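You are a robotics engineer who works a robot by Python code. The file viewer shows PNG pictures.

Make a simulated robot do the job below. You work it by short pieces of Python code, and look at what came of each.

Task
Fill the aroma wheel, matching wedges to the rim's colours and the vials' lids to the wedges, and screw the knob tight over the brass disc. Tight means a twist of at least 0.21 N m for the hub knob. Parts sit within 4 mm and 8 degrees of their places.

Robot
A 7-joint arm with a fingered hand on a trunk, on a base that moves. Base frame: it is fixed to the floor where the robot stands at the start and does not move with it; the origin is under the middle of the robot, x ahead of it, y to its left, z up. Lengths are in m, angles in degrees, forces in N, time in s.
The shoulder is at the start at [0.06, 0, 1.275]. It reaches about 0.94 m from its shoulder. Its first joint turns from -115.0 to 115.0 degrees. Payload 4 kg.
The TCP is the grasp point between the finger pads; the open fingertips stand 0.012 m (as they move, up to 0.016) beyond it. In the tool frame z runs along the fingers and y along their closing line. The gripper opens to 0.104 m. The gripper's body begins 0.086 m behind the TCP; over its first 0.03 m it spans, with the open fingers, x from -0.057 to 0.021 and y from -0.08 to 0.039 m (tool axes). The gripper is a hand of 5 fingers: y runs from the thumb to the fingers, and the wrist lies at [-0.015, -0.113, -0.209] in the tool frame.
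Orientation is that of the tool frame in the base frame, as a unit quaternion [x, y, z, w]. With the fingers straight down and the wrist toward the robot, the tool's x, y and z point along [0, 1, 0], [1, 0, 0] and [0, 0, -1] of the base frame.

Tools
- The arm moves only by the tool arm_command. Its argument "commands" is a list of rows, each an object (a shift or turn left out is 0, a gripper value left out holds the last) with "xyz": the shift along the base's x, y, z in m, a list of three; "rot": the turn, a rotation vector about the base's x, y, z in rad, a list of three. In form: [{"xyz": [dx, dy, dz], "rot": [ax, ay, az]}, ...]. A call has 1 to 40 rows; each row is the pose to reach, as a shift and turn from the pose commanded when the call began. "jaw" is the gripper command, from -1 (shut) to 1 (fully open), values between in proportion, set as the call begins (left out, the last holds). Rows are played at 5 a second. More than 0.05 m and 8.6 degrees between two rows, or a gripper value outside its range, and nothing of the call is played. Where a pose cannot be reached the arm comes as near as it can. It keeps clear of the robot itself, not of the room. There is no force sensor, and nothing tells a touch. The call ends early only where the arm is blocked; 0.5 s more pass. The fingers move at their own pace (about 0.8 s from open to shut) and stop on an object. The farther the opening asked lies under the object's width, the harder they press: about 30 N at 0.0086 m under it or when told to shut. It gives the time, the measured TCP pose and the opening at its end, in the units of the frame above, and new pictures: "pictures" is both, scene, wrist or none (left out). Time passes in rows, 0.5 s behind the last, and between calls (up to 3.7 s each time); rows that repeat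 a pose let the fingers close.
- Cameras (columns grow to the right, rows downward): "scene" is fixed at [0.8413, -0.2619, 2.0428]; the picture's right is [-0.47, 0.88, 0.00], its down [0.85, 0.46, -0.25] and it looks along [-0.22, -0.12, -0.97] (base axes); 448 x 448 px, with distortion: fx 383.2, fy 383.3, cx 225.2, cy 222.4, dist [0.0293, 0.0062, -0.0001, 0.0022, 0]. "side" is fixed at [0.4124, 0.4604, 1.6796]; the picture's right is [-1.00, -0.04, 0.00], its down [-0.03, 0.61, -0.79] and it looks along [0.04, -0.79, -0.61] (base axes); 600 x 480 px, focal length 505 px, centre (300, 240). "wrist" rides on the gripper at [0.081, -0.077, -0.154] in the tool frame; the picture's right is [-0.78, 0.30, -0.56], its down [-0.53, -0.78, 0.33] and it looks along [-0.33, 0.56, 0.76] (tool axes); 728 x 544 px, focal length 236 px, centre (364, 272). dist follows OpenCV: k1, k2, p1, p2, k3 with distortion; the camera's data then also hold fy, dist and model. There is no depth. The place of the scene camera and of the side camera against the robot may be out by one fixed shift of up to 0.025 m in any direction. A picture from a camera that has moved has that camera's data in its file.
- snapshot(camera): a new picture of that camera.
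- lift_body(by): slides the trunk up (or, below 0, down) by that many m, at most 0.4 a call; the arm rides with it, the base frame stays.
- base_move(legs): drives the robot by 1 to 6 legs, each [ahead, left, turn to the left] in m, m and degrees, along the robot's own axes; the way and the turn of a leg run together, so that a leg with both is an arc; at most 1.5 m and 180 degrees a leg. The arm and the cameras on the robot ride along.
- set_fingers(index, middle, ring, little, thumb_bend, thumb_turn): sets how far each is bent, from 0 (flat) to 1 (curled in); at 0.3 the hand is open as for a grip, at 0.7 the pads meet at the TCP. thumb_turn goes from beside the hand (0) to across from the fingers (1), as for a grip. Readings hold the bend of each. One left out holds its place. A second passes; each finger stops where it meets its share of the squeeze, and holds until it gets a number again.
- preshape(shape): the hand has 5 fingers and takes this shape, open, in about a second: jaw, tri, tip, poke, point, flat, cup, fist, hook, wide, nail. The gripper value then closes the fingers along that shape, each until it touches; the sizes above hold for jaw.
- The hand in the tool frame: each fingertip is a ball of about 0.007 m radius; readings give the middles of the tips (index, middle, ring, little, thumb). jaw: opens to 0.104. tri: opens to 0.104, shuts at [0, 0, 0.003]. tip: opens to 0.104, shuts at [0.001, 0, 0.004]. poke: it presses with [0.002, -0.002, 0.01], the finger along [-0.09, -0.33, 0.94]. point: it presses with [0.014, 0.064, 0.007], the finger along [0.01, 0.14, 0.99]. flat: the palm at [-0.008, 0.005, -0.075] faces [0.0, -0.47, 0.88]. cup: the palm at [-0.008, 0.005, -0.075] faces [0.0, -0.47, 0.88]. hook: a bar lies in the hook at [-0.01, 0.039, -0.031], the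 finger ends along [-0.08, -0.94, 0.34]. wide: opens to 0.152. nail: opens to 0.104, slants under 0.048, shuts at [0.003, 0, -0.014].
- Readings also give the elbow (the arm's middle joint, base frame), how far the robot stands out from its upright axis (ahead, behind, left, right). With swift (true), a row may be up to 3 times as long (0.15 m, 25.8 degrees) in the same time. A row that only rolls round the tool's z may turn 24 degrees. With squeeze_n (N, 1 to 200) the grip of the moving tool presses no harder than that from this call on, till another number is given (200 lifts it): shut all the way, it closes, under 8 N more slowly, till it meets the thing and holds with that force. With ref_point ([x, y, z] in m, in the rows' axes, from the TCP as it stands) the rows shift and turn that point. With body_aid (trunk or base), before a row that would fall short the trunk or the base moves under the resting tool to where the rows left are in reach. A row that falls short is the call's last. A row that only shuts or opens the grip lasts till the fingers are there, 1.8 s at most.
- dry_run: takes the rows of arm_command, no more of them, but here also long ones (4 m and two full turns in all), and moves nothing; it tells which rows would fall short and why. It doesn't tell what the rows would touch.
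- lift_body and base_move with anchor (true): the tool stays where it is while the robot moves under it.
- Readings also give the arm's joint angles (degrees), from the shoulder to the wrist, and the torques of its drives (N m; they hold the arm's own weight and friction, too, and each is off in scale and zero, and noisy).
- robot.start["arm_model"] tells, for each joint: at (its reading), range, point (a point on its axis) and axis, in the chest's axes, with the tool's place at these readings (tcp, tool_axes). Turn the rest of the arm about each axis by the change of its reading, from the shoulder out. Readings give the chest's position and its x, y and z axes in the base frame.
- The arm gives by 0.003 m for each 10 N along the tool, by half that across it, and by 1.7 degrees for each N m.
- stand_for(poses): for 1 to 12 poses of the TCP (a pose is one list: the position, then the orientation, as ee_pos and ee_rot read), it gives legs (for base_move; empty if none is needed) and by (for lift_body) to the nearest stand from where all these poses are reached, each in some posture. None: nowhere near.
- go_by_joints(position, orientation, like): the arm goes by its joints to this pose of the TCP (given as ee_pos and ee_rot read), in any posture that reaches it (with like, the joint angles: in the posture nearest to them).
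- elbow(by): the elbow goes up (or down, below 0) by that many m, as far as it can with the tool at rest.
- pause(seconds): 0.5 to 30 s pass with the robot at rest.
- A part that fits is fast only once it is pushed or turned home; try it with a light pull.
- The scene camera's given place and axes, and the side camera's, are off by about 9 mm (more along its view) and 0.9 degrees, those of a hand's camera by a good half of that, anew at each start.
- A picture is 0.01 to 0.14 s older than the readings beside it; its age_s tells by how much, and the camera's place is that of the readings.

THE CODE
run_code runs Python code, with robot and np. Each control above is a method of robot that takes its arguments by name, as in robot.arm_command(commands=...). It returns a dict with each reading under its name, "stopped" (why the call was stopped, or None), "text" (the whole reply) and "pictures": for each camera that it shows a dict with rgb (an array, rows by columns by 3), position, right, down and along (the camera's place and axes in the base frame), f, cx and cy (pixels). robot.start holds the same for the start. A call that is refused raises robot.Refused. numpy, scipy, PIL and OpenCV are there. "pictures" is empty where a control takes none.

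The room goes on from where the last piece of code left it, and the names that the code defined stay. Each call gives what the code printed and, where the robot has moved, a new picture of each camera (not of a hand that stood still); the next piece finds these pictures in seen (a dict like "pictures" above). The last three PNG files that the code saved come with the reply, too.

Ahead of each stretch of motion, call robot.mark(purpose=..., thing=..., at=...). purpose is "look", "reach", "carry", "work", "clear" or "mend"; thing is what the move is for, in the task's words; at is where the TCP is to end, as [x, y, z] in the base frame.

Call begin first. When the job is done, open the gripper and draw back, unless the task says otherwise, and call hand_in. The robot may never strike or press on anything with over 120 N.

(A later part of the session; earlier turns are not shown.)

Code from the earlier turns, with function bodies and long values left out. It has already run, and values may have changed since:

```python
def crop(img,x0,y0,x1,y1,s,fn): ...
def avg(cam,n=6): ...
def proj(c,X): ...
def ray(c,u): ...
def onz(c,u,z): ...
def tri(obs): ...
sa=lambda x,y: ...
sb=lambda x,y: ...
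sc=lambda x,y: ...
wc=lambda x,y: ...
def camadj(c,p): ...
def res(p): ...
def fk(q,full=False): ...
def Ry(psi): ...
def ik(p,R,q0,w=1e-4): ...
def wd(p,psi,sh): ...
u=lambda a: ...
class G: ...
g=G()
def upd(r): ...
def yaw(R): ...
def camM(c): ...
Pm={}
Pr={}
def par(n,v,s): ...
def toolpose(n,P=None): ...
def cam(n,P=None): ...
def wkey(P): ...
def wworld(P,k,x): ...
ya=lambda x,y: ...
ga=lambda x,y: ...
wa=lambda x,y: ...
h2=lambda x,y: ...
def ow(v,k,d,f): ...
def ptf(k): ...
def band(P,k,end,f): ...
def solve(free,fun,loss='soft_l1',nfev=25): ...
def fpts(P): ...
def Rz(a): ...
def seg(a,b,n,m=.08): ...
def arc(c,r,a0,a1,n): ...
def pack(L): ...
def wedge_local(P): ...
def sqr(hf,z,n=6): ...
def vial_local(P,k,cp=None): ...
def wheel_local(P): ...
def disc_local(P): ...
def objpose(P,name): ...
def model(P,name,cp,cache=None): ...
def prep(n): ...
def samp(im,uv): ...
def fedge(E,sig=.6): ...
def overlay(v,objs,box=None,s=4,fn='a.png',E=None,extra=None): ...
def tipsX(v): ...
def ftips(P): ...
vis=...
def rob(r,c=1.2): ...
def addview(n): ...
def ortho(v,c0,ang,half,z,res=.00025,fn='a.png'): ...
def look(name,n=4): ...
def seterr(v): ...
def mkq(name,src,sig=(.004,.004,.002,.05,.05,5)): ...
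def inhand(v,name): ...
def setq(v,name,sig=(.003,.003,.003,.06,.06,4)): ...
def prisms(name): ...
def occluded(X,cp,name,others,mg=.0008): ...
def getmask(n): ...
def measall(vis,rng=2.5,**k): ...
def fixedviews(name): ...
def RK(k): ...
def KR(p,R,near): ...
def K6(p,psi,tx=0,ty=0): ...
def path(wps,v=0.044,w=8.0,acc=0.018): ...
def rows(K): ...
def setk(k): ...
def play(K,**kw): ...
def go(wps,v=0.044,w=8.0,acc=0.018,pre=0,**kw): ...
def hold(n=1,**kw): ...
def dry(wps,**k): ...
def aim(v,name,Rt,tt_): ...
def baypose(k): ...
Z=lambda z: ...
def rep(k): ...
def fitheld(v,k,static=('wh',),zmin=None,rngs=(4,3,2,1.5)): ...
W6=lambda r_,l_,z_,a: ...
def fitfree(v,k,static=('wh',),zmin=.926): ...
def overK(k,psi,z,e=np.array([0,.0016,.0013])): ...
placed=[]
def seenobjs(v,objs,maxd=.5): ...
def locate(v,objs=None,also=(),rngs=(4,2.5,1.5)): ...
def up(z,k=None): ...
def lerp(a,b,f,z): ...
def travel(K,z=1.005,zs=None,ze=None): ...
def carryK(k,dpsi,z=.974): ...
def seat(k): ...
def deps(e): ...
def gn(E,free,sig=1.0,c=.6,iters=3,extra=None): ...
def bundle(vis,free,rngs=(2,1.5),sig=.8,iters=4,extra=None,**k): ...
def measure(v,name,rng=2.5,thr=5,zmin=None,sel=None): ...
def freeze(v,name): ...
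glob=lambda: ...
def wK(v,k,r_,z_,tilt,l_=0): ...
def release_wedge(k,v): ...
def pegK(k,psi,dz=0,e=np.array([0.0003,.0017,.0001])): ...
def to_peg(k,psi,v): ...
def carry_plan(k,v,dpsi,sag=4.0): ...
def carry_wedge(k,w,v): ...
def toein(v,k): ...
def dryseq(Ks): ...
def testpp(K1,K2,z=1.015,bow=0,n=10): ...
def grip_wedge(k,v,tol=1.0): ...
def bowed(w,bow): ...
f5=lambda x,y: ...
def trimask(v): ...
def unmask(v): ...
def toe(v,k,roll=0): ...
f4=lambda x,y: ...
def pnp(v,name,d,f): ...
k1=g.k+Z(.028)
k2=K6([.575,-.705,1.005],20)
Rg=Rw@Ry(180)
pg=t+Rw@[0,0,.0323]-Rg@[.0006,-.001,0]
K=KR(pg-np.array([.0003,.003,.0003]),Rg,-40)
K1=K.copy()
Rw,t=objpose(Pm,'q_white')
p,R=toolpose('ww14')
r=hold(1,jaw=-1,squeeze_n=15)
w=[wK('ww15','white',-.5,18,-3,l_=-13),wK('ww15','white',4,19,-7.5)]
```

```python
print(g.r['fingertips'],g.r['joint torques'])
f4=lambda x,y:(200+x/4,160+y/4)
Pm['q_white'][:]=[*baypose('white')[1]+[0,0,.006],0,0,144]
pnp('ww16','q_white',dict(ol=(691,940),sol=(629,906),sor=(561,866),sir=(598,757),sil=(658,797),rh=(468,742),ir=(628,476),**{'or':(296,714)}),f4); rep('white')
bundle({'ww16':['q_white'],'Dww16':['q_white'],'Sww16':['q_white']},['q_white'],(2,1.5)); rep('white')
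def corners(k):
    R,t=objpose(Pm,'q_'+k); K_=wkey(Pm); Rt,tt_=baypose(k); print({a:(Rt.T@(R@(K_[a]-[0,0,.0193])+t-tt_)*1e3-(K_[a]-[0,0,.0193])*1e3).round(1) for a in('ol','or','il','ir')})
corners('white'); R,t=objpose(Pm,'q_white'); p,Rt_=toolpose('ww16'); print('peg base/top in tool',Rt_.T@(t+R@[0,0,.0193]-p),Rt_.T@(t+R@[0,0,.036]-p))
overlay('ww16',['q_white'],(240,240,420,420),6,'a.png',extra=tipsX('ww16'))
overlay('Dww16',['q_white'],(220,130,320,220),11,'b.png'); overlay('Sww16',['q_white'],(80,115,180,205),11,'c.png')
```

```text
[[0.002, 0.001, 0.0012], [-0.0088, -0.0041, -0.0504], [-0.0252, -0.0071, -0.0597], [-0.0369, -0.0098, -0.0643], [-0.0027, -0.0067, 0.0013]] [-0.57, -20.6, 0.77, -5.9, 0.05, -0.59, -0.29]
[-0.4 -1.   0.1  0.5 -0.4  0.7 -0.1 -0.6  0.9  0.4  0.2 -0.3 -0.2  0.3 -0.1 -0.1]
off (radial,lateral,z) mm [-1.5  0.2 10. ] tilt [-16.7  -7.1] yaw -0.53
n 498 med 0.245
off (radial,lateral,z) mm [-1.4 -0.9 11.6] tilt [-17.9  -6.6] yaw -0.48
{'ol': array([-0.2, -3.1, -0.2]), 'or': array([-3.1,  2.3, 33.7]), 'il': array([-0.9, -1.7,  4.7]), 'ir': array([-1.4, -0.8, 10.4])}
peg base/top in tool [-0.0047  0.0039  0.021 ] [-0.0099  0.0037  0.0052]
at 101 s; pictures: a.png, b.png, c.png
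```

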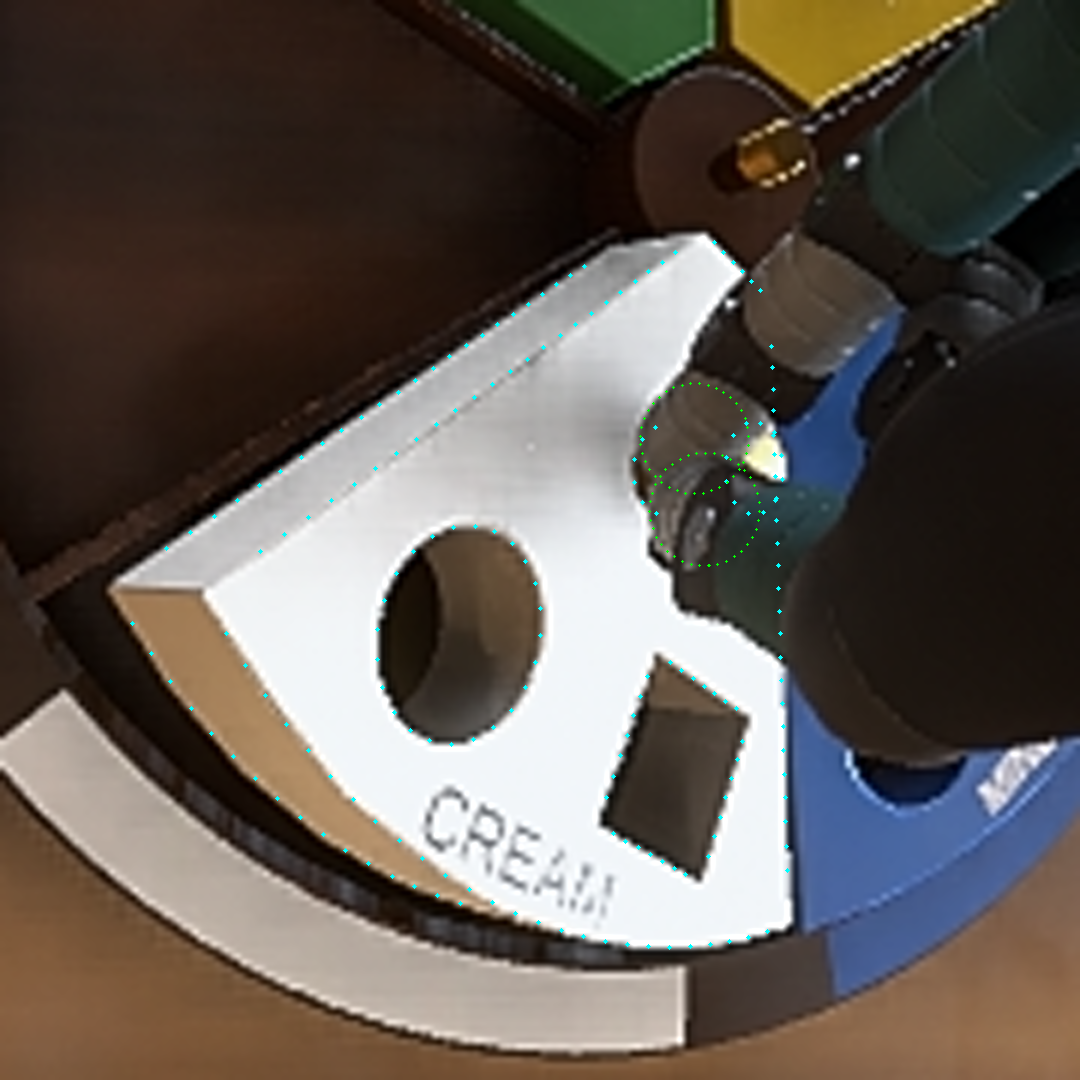

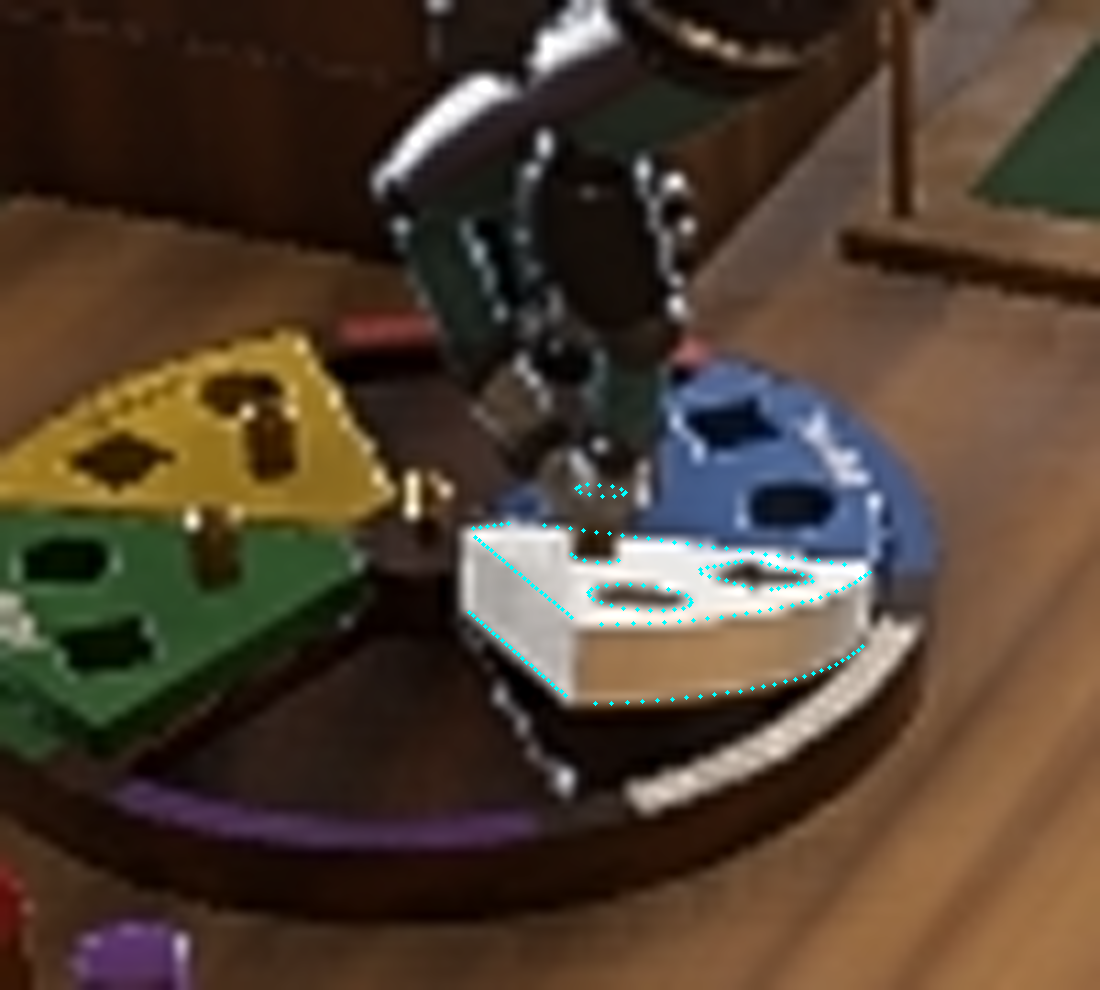

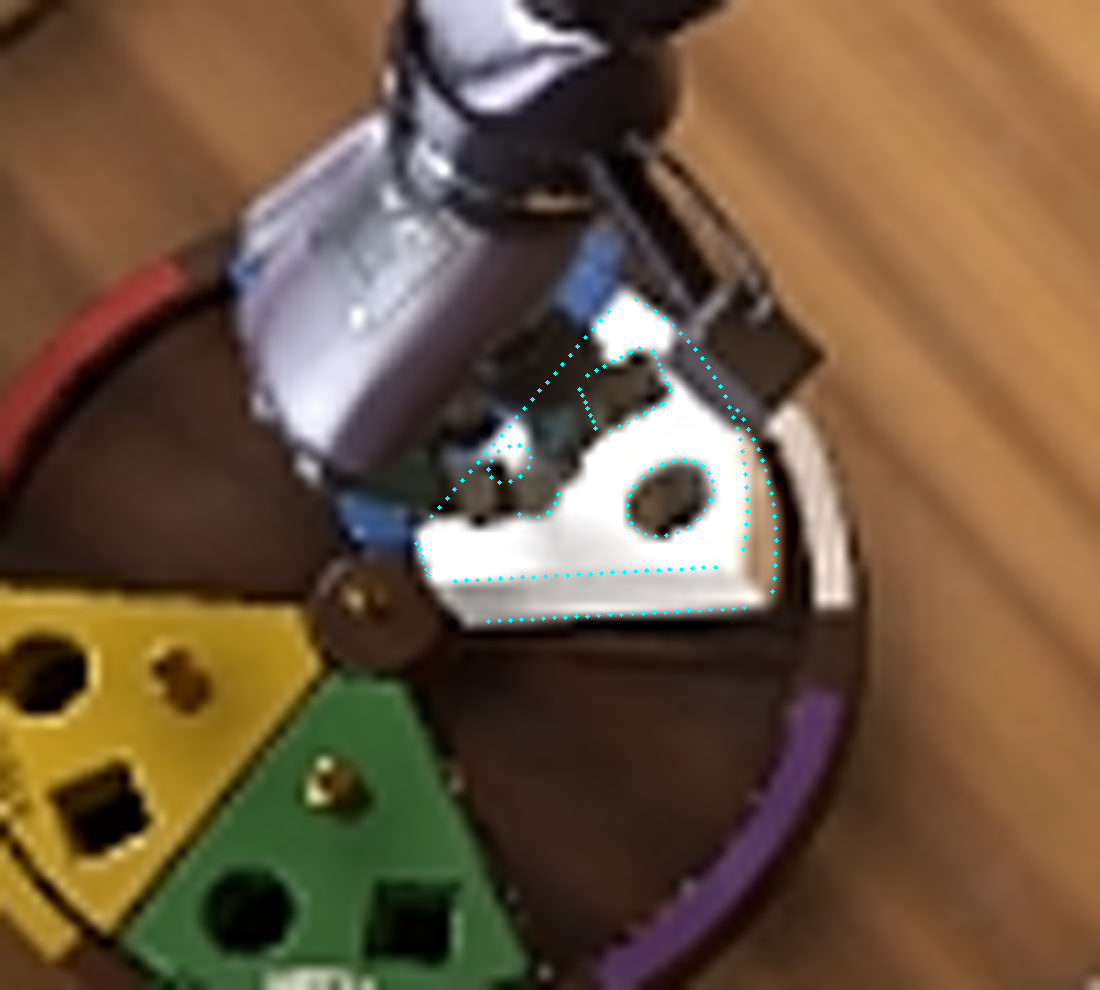

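```python
robot.mark(purpose="mend",thing="white wedge",at=(g.cp+u(83.7)*.018).tolist())
k0=g.k.copy(); d=lambda s,z:np.r_[u(83.7)*s*1e-3+[0,0,z*1e-3],0,0,0]
go([k0+d(5,-1.6),k0+d(11,-4),k0+d(19,-3.5)],v=.005,acc=.003)
look('ww17'); fixedviews('ww17'); bundle({'ww17':['wh']+placed},['v_ww17'],(4,2,1.5))
Pm['q_white'][:]=[*baypose('white')[1]+[0,0,.002],0,0,143.7]; overlay('ww17',['q_white'],(240,240,440,440),5,'a.png'); overlay('Dww17',['q_white'],(220,130,320,220),11,'b.png')
```

```text
t 104.2 p [ 0.5664 -0.6976  0.9596] err mm [0.3 3.1 0. ] rot [ 0.16  0.15 -0.19] w 0.0 q [ 29.7  55.5   5.8  91.3   4.1   4.3 -14.8]
n 428 med 0.155
at 104 s; pictures: scene, wrist, side, a.png, b.png
```

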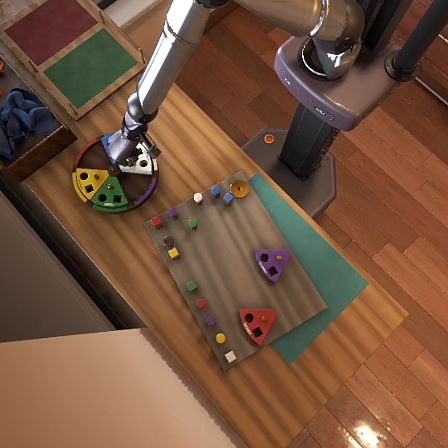

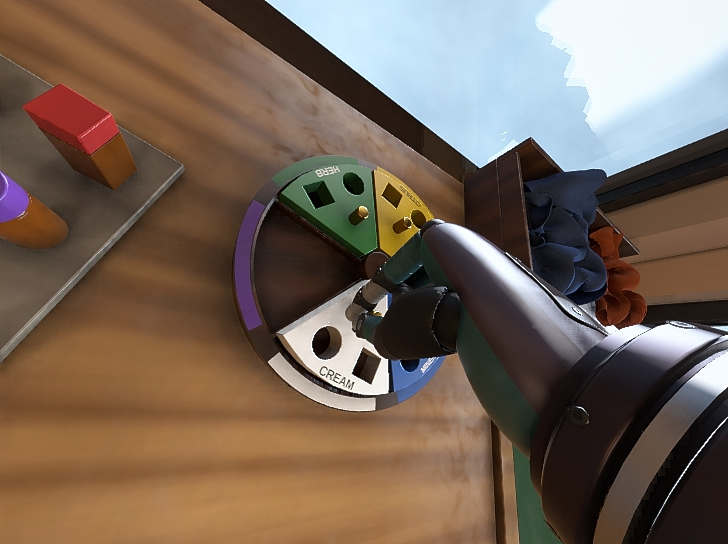

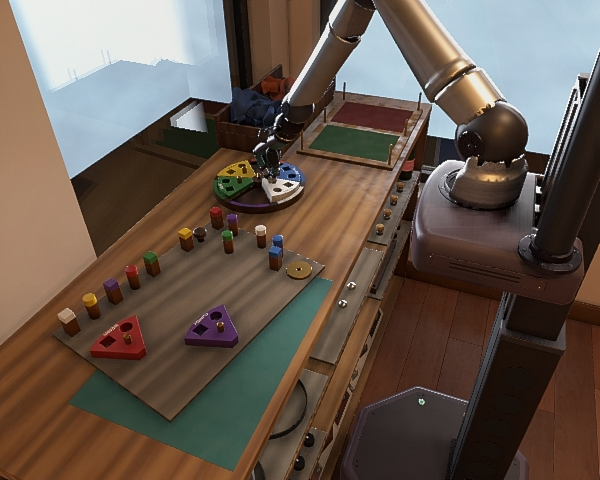

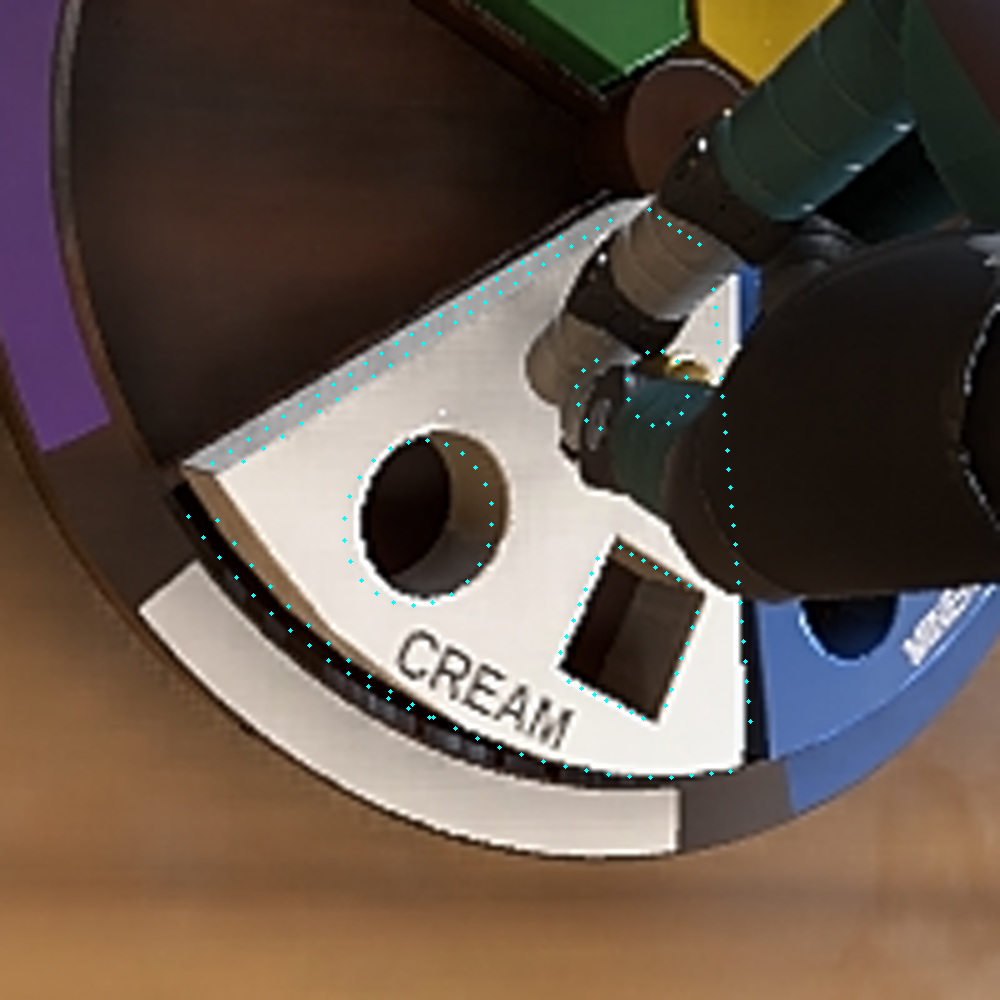

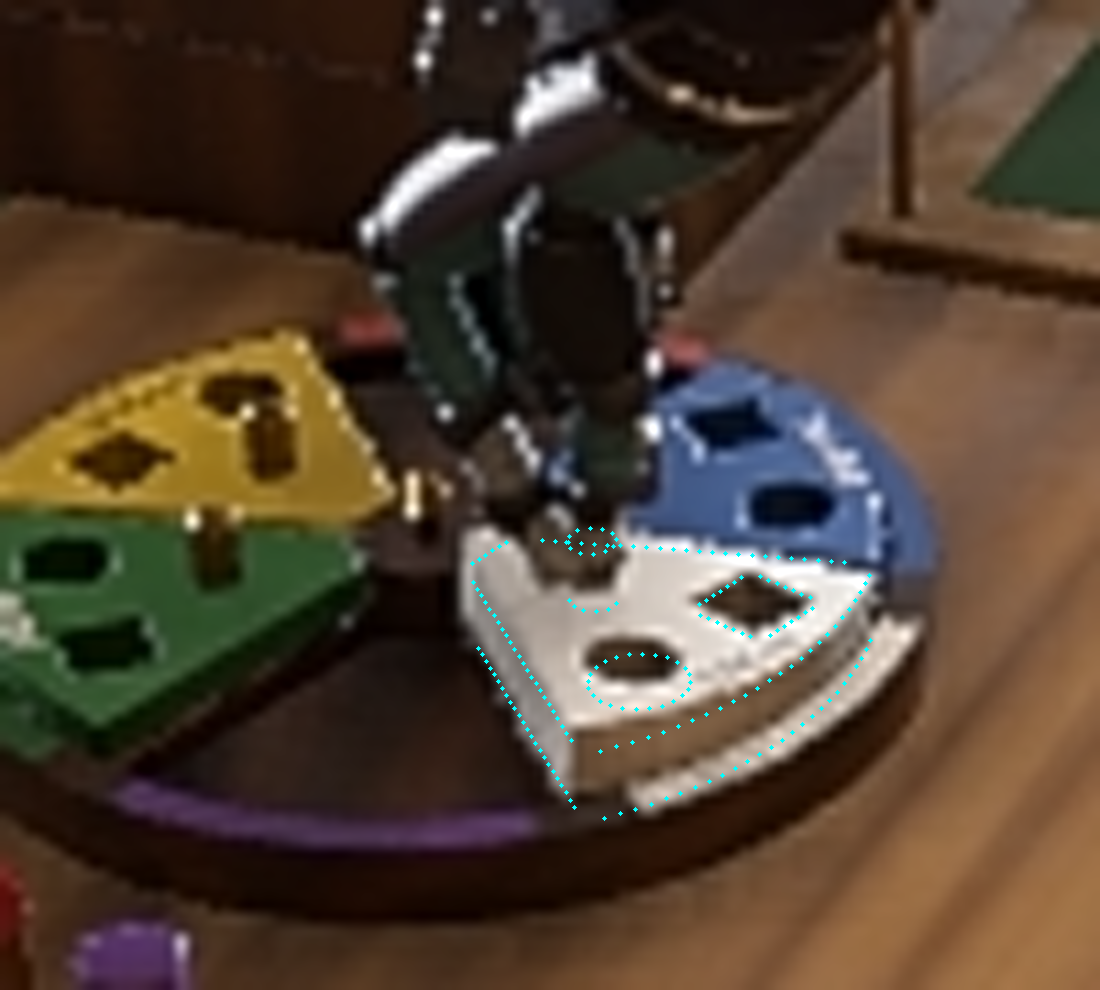

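```python
f5=lambda x,y:(240+x/5,240+y/5)
pnp('ww17','q_white',dict(ol=(746,770),sol=(657,723),sor=(557,668),sir=(617,539),sil=(707,592),rh=(434,514),**{'or':(213,473)}),f5); rep('white')
bundle({'ww17':['q_white'],'Dww17':['q_white'],'Sww17':['q_white']},['q_white'],(2,1.5)); rep('white'); corners('white'); seterr('ww17'); print(g.r['fingertips'],g.k)
R,t=objpose(Pm,'q_white'); p,Rt_=toolpose('ww17'); print('peg base/top in tool',Rt_.T@(t+R@[0,0,.0193]-p),Rt_.T@(t+R@[0,0,.036]-p))
overlay('ww17',['q_white'],(240,240,440,440),5,'a.png',extra=tipsX('ww17'))
```

```text
[ 0.1 -0.5 -0.   0.4 -0.2  0.3 -0.4 -0.5  0.3  0.5  0.1 -0.3  0.2  0.1]
off (radial,lateral,z) mm [-1.8 -0.5  6.8] tilt [-3.5  2.8] yaw -1.72
n 449 med 0.229
off (radial,lateral,z) mm [-1.9 -1.3  7.6] tilt [-5.4  3.2] yaw -1.52
{'ol': array([-0.6, -2.9,  0. ]), 'or': array([-3.3, -2.3, 10.6]), 'il': array([-1.6, -0.3,  8.6]), 'ir': array([-2. , -0.2, 10.4])}
tool [ 0.5669 -0.6978  0.9595] err mm [ 0.8  2.9 -0.1] [ 0.05  0.19 -0.1 ]
[[0.0028, 0.0015, 0.0034], [-0.0075, -0.0027, -0.0589], [-0.0249, -0.005, -0.0651], [-0.0369, -0.0057, -0.0706], [-0.0053, -0.0036, 0.0018]] [  0.5661  -0.7007   0.9596 -35.6587   4.1784   6.2119]
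peg base/top in tool [-0.0167  0.0101  0.0182] [-0.0183  0.007   0.0019]
at 104 s; pictures: a.png
```

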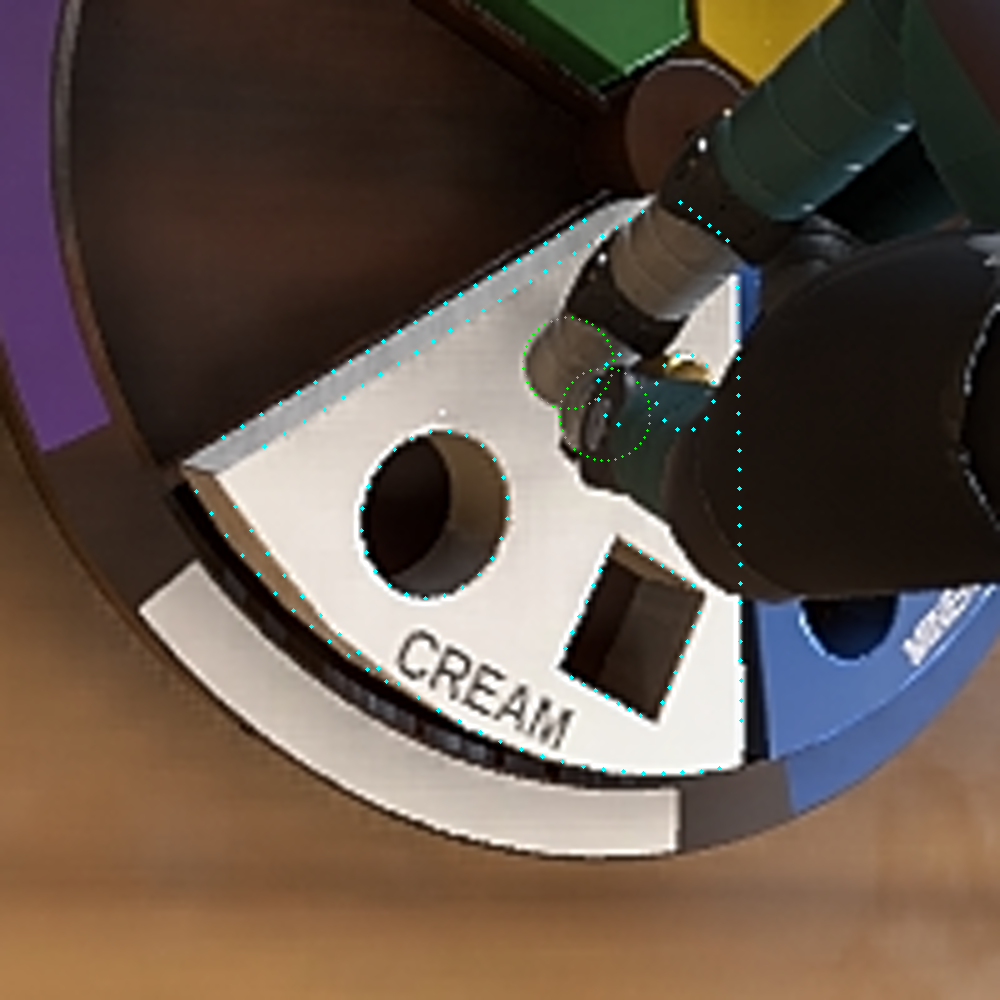

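```python
aw=Pm['wh'][2]+150; Cw=np.r_[Pm['wh'][:2],Pm['zf']]; e=np.array([.0007,.0029,.0003])
PK=lambda s,z,r_=.078:K6(Cw+r_*u(aw)+s*1e-3*u(aw+90)+[0,0,z*1e-3]-e,aw-180)
robot.mark(purpose="mend",thing="white wedge",at=PK(-3,24)[:3].tolist())
k1=PK(-10,47); k1[3]=-56; w=[k1,PK(-13.5,36),PK(-13,24)]
if dry(w): go(w,jaw=-.72,acc=.008,v=.02,w=6)
print(g.r['fingertips'])
fitfree('ww18','white',['wh']+placed,zmin=0); rep('white'); p,R=toolpose('ww18'); print('s,z',(p-Cw)@u(aw+90),(p-Cw)[2])
overlay('ww18',['q_white','wh'],(220,200,440,440),5,'a.png',extra=tipsX('ww18'))
```

```text
every row is in reach

t 106.6 p [ 0.5903 -0.6708  0.9385] err mm [2.4 3.6 1.5] rot [ 0.47 -0.02  0.28] w 0.0151 q [ -5.9  62.7 -27.1  94.4  36.8  -2.2   8.8]
[[-0.0001, 0.0141, 0.0037], [-0.0087, -0.0045, -0.0475], [-0.0251, -0.0072, -0.0565], [-0.0357, -0.0079, -0.0619], [0.0, -0.0149, 0.0036]]
n 774 med 0.222
tool [ 0.5888 -0.6713  0.9376] err mm [0.9 3.2 0.5] [ 0.38 -0.01  0.22]
off (radial,lateral,z) mm [-1.4 -2.   8.9] tilt [-5.1  4.1] yaw -2.2
s,z -0.013265247039468228 0.02423275973922856
at 107 s; pictures: scene, wrist, side, a.png
```

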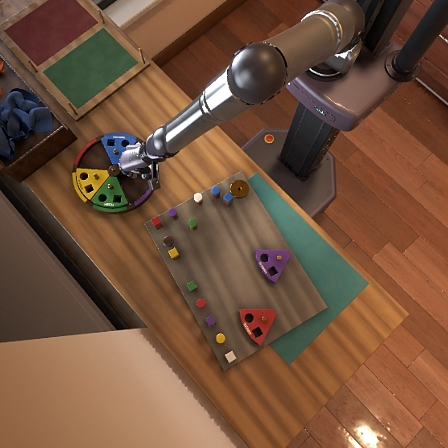

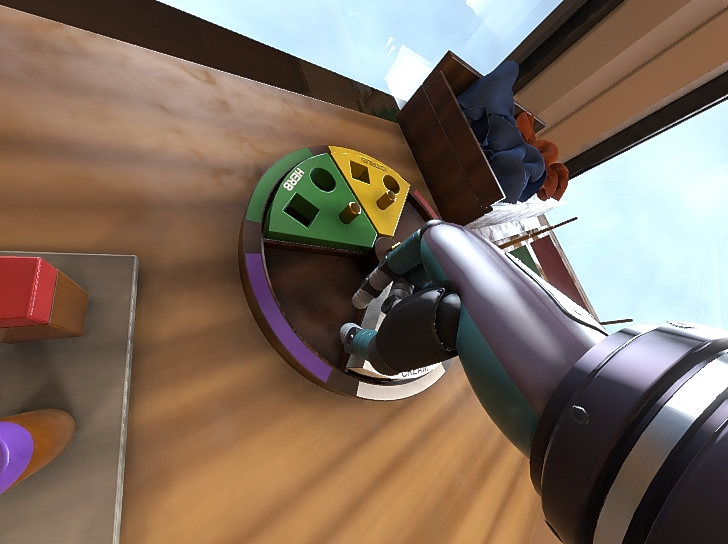

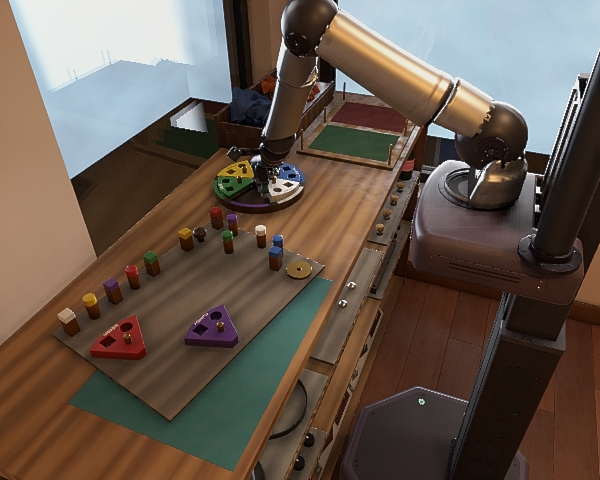

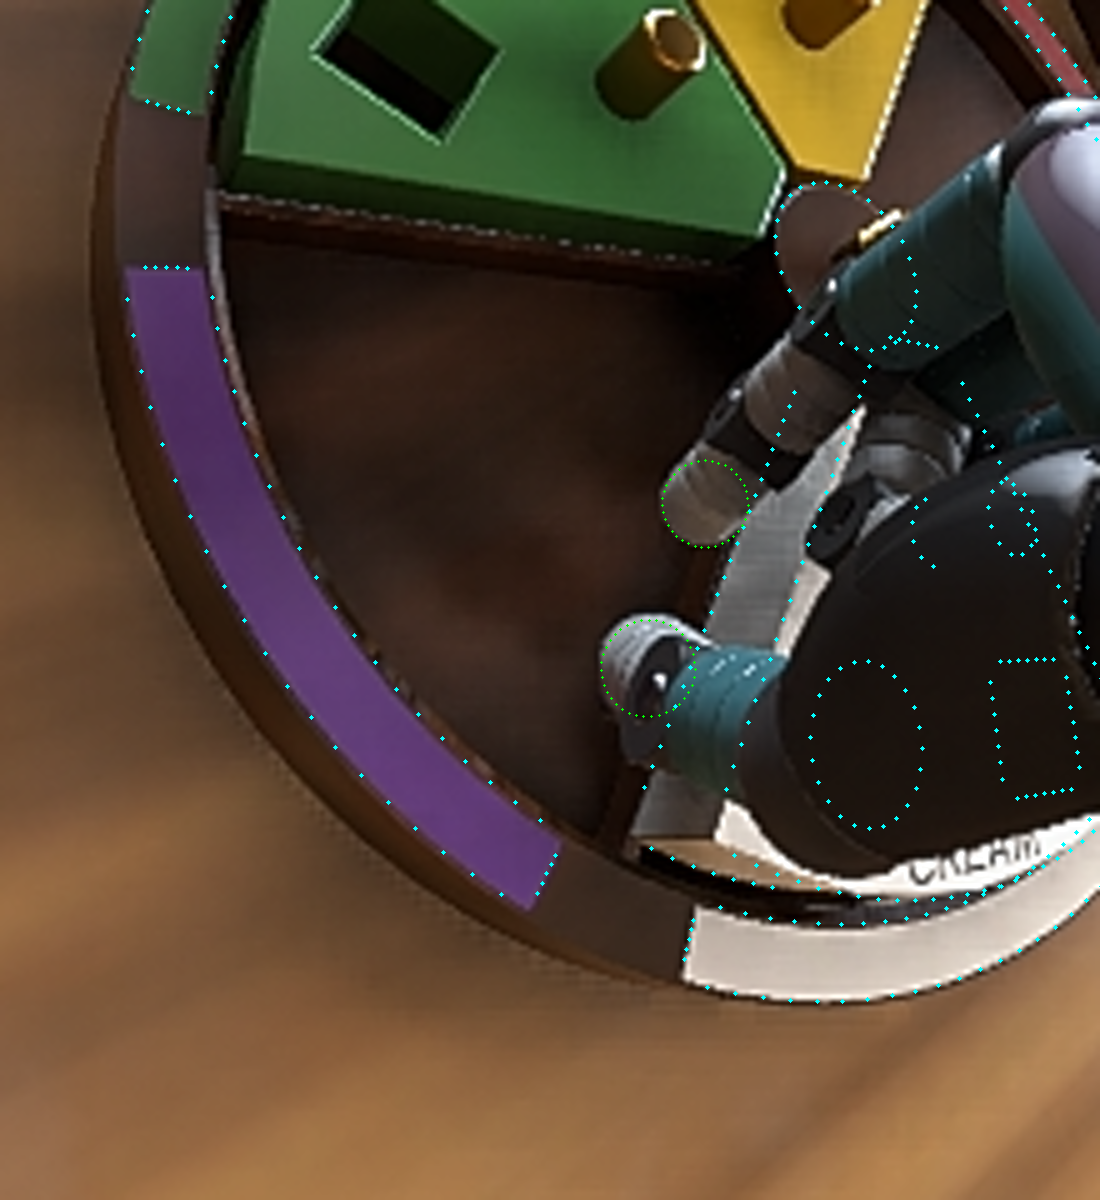

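```python
play(np.array([PK(s,z) for s,z in[(-10.5,24),(-8,24),(-6.3,24),(-4.8,24),(-3.6,24),(-3.4,24),(-6,24.3),(-10,25)]]))
look('ww19'); fixedviews('ww19'); bundle({'ww19':['wh']+placed},['v_ww19'],(4,2,1.5))
Pm['q_white'][:]=[*baypose('white')[1],0,0,143.7]; overlay('ww19',['q_white'],(260,240,460,420),6,'a.png'); overlay('Dww19',['q_white'],(220,130,320,220),11,'b.png')
```

```text
t 108.6 p [ 0.5858 -0.6703  0.9393] err mm [0.6 5.3 1.3] rot [ 0.47 -0.02  0.28] w 0.0151 q [ -5.3  62.2 -26.5  95.1  36.4  -2.8   8.5]
n 467 med 0.174
at 109 s; pictures: scene, wrist, side, a.png, b.png
```

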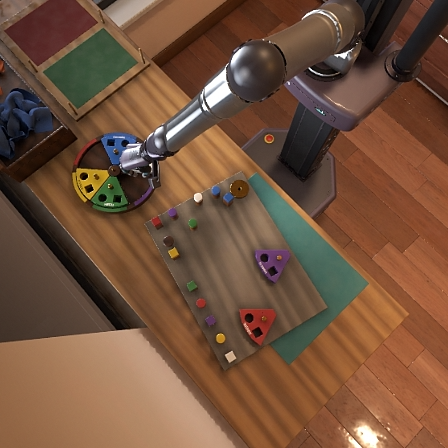

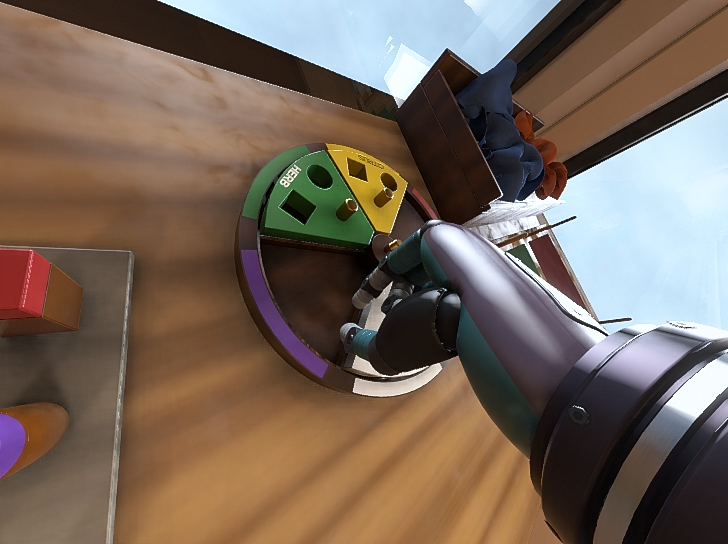

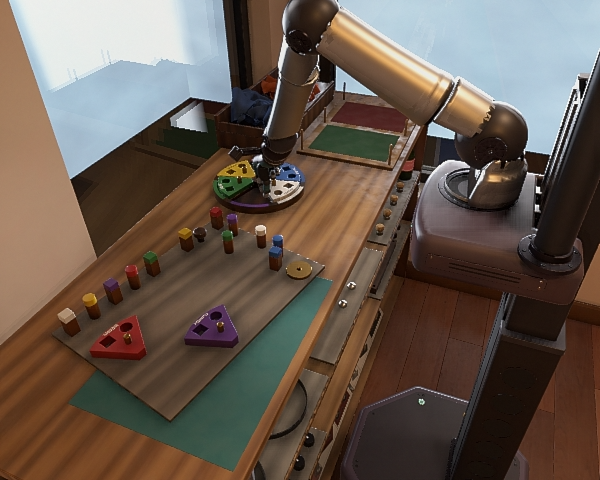

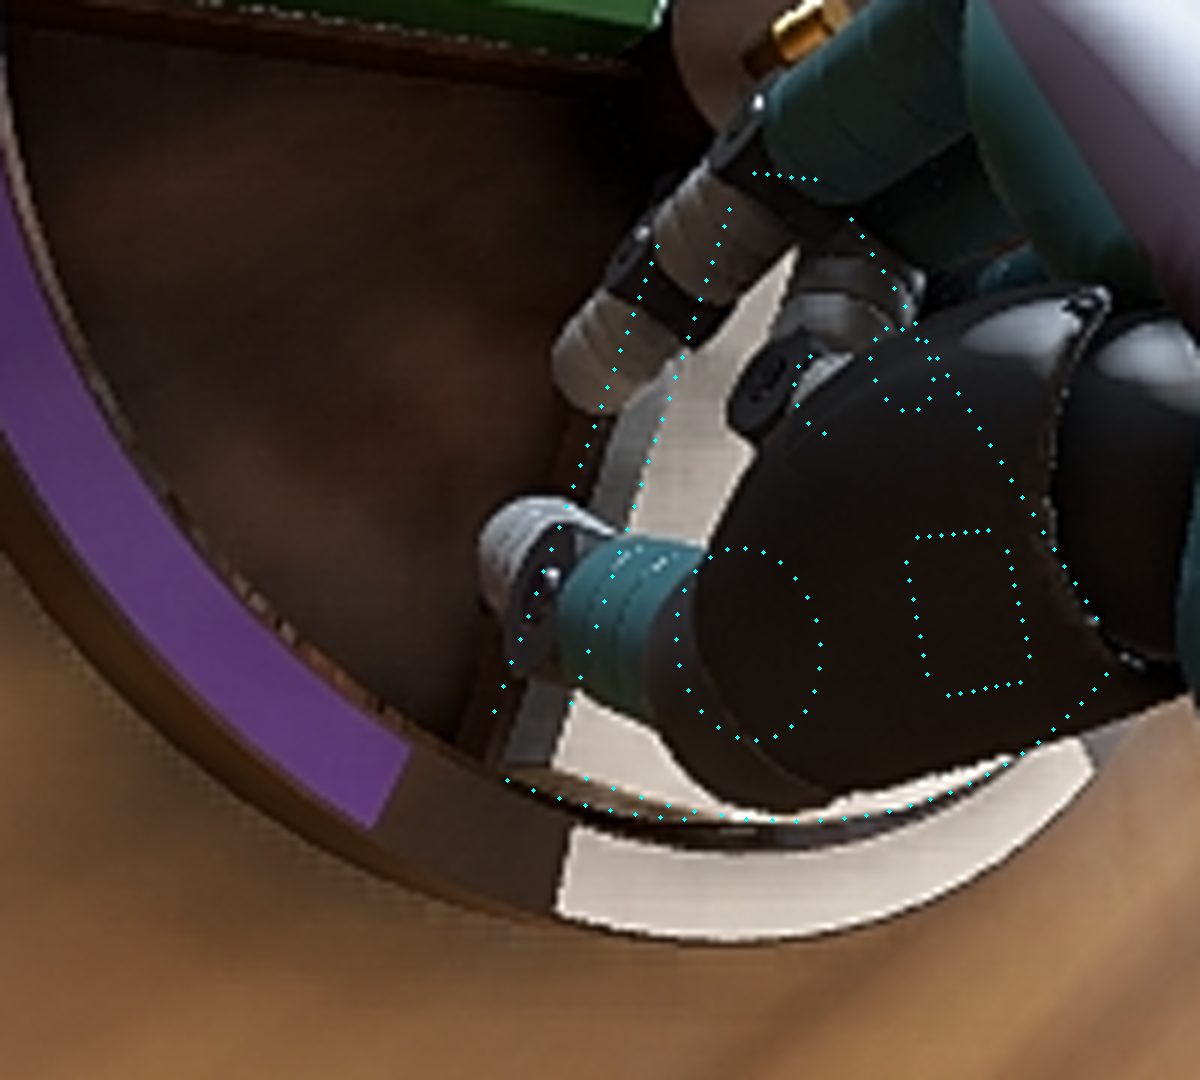

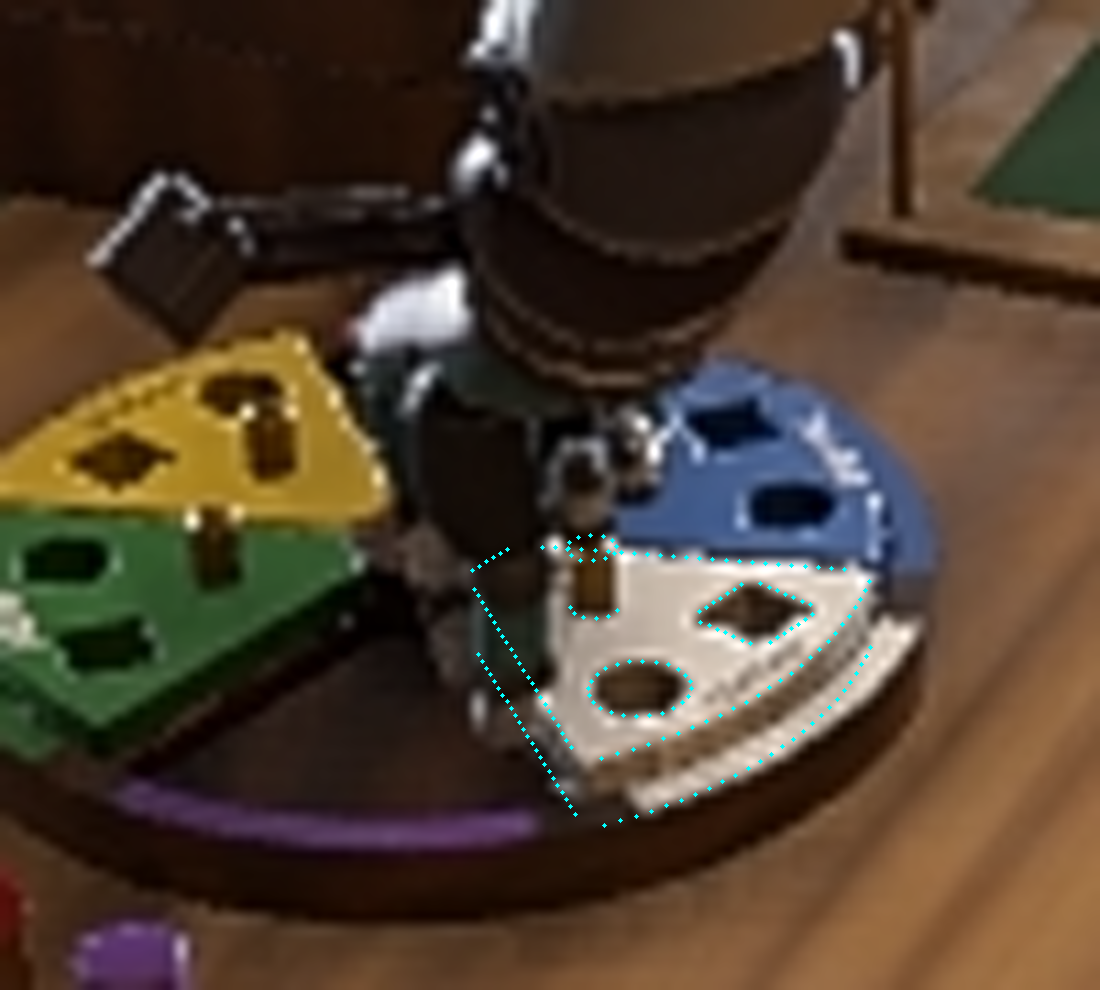

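```python
seat('white'); Pr['W_white'][1][:]=[.002,.002,2]
def pegK(k,psi,dz=0,e=np.array([0.0003,.0028,.0003])): return K6(np.r_[Pm['w_'+k][:2],Pm['zb']+Pm['wd'][3]+.0130+dz]-e-Ry(psi)@[.0006,-.001,0],psi)
def to_peg(k,psi,v,zs=None):
    K=pegK(k,psi); robot.mark(purpose="reach",thing=k+" wedge",at=K[:3].tolist()); w=travel(K,zs=zs)
    if not dry(w): raise RuntimeError('dry')
    go(w,jaw=-.45); L=locate(v); p,R=toolpose(v); g.off=R.T@(np.r_[Pm['w_'+k][:2],Pm['zb']+Pm['wd'][3]+.013]-p)*1e3; print('peg in tool',g.off)
    overlay(v,L,(200,180,480,460),4,'a.png',extra=tipsX(v))
to_peg('red',-32.2,'rw1',zs=.98)
fixedviews('rw1'); vis['Srw1']=placed+['wh']; bundle({'Srw1':vis['Srw1']},placed[-1:],(2,1.5)); print(Pm['W_white'],baypose('white')[1])
overlay('Srw1',[],(60,120,170,220),9,'b.png')
```

```text
every row is in reach

t 113.3 p [ 0.791  -0.1541  0.9439] err mm [2.2 2.8 2.4] rot [-0.11  0.2   0.2 ] w 0.0283 q [-66.6  83.1 -54.4  64.   37.3  31.   44.7]
n 360 med 0.203
tool [ 0.7892 -0.1549  0.9423] err mm [0.5 2.  0.8] [-0.2   0.27  0.23]
dv [-0.2054  1.6518  0.6071]
peg in tool [ 1.2311 -1.57    0.4758]
n 886 med 0.187
[  0.5637  -0.7148 144.0516] [ 0.5629 -0.715   0.9133]
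at 113 s; pictures: scene, wrist, side, a.png, b.png
```

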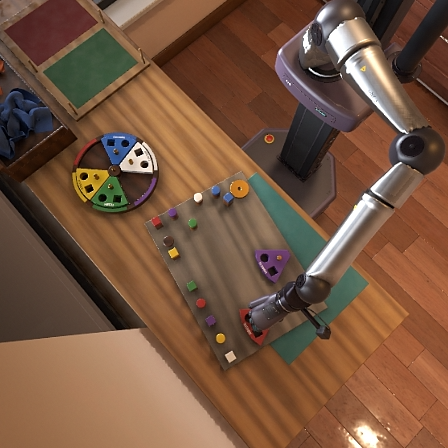

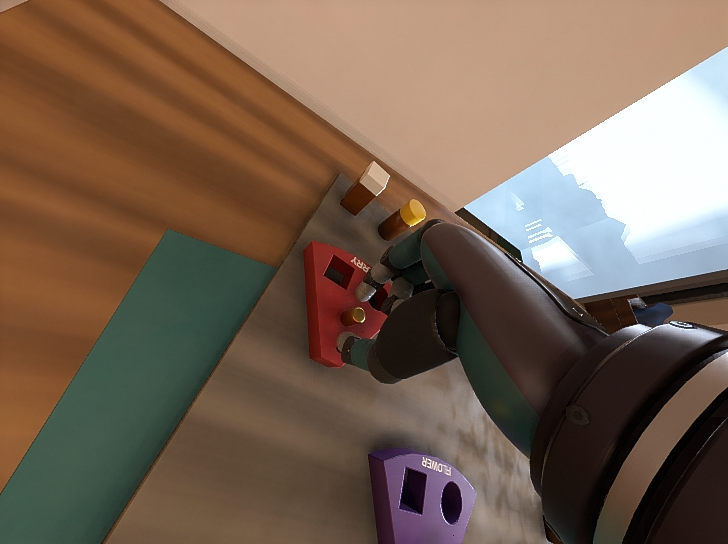

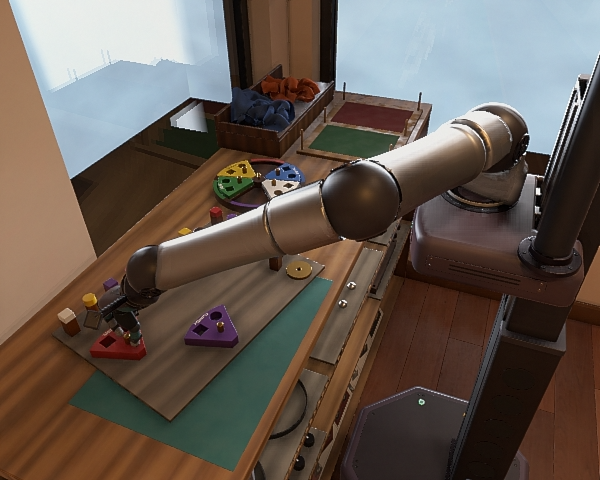

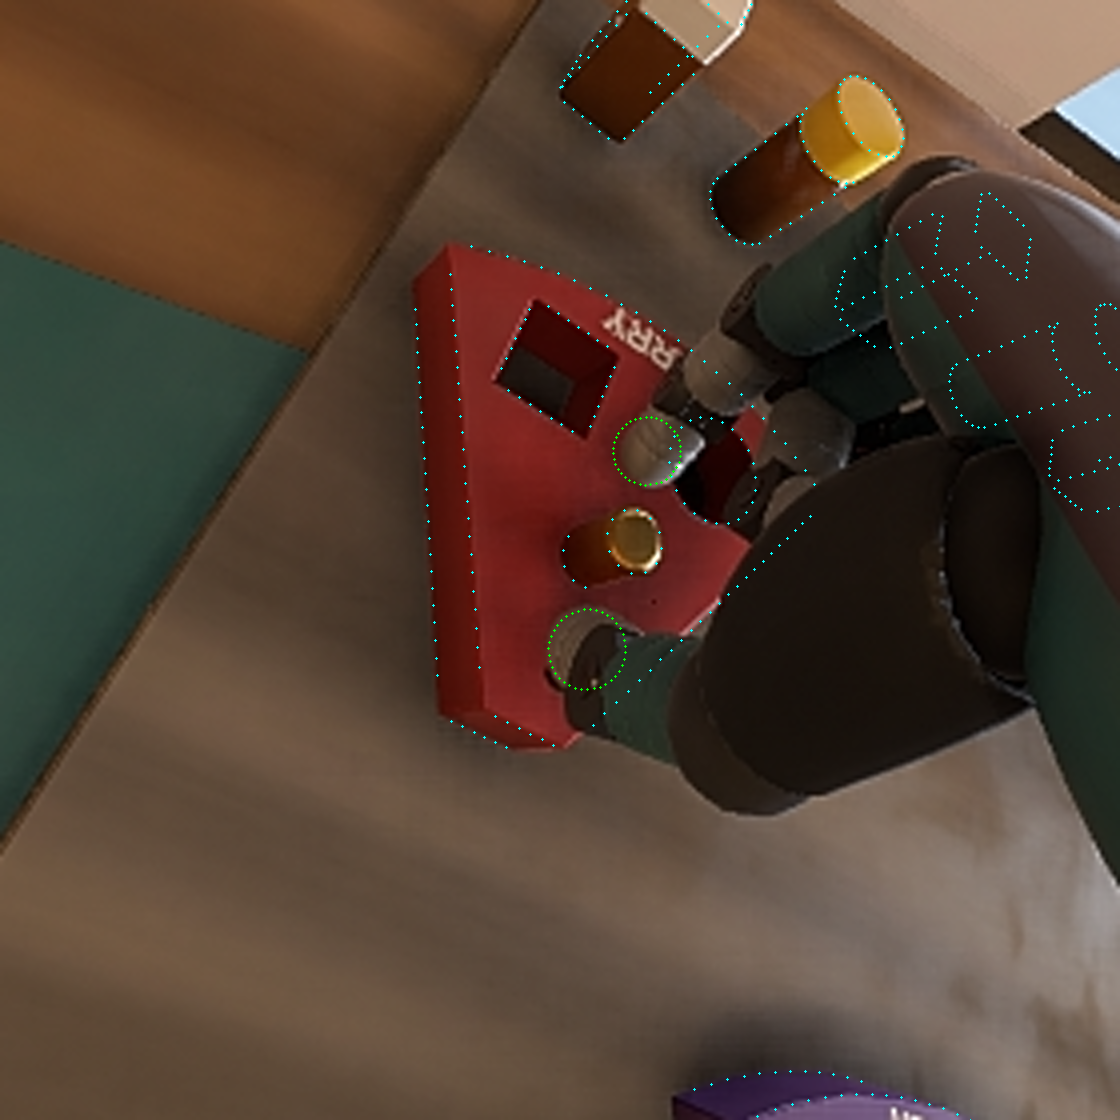

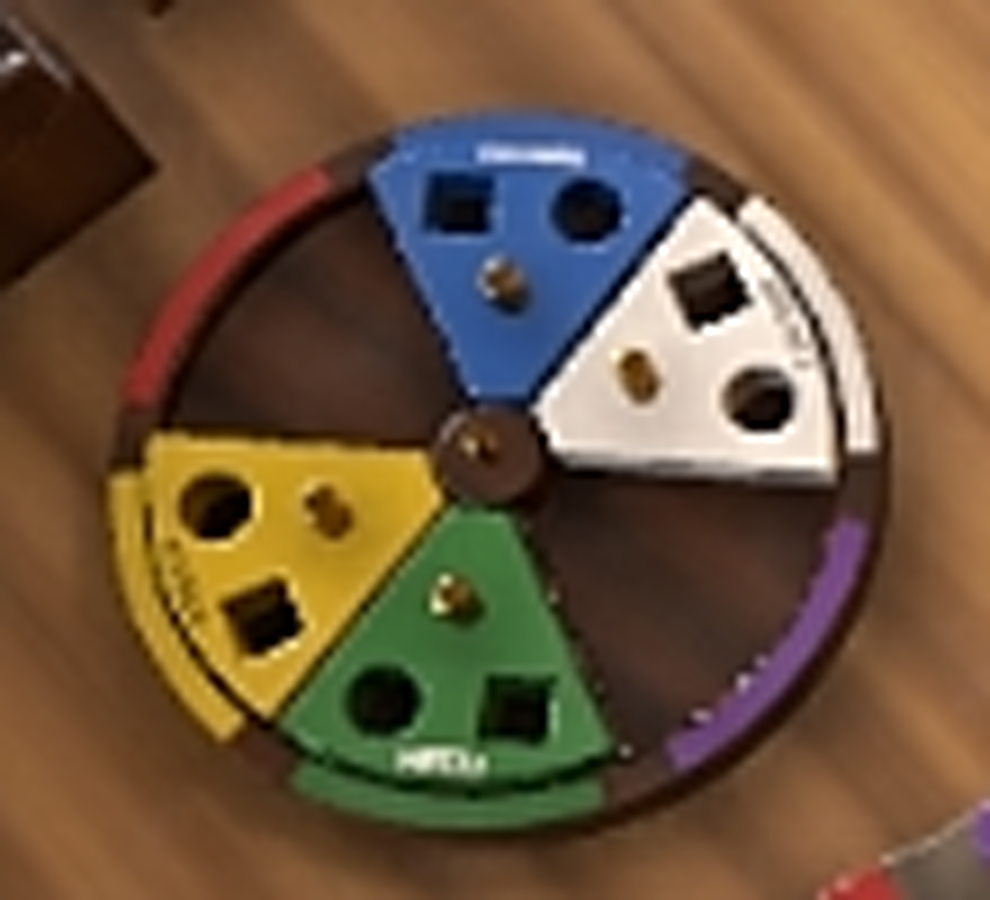

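```python
def carry_plan(k,v,dpsi,sag=4.0):
    K=wK(v,k,2.2+sag*.5,26,-3.5-sag); K[3]=g.cpsi+dpsi+(K[3]-g.cpsi-dpsi+180)%360-180
    K[:3]+=g.err-np.array([.0006,.003,.0007]); a=g.k; d=np.linalg.norm((K-a)[:2]); f=min(.3,.04/d)
    return [up(a[2]+.04),lerp(a,K,f*.7,1.015),lerp(a,K,1-f,1.015),up(K[2]+.022,K),K]
grip_wedge('red','rw2'); w=carry_plan('red','rw2',-64); print(w[-1],len(path(w)))
if dry(w): carry_wedge('red',w,'rw3')
```

```text
t 114.8 p [ 0.791  -0.154   0.9438] err mm [2.2 2.9 2.3] rot [-0.11  0.2   0.2 ] w 0.0092 q [-66.6  83.1 -54.4  64.   37.3  31.   44.7]
n 356 med 0.212
tool [ 0.7894 -0.1549  0.9422] err mm [0.6 2.  0.6] [-0.16  0.31  0.18]
[  0.7884  -0.1524   0.9094   0.0178   0.0067 -32.8761] [ 0.0017 -0.002   0.0328] [0.0004, 0.0092, 0.0027] [0.0005, -0.0131, 0.0027]
[  0.6001  -0.8084   0.9714 -95.6325  -8.2538   1.5627] 20
every row is in reach

t 120.1 p [ 0.6032 -0.8052  0.9723] err mm [3.1 3.2 0.9] rot [-0.16  0.23 -0.01] w 0.0082 q [-14.   87.2 -65.8  68.4  41.2  31.7  50.2]
n 995 med 0.255
tool [ 0.602  -0.8045  0.9723] err mm [2.  3.9 0.9] [-0.22  0.08 -0.07]
inhand [ 2.8 -3.1 32.5] was [ 1.7 -2.  32.8]
off (radial,lateral,z) mm [ 2.3  2.5 26.4] tilt [-0.1 -5.7] yaw 2.26
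at 120 s; pictures: scene, wrist, side, a.png
```

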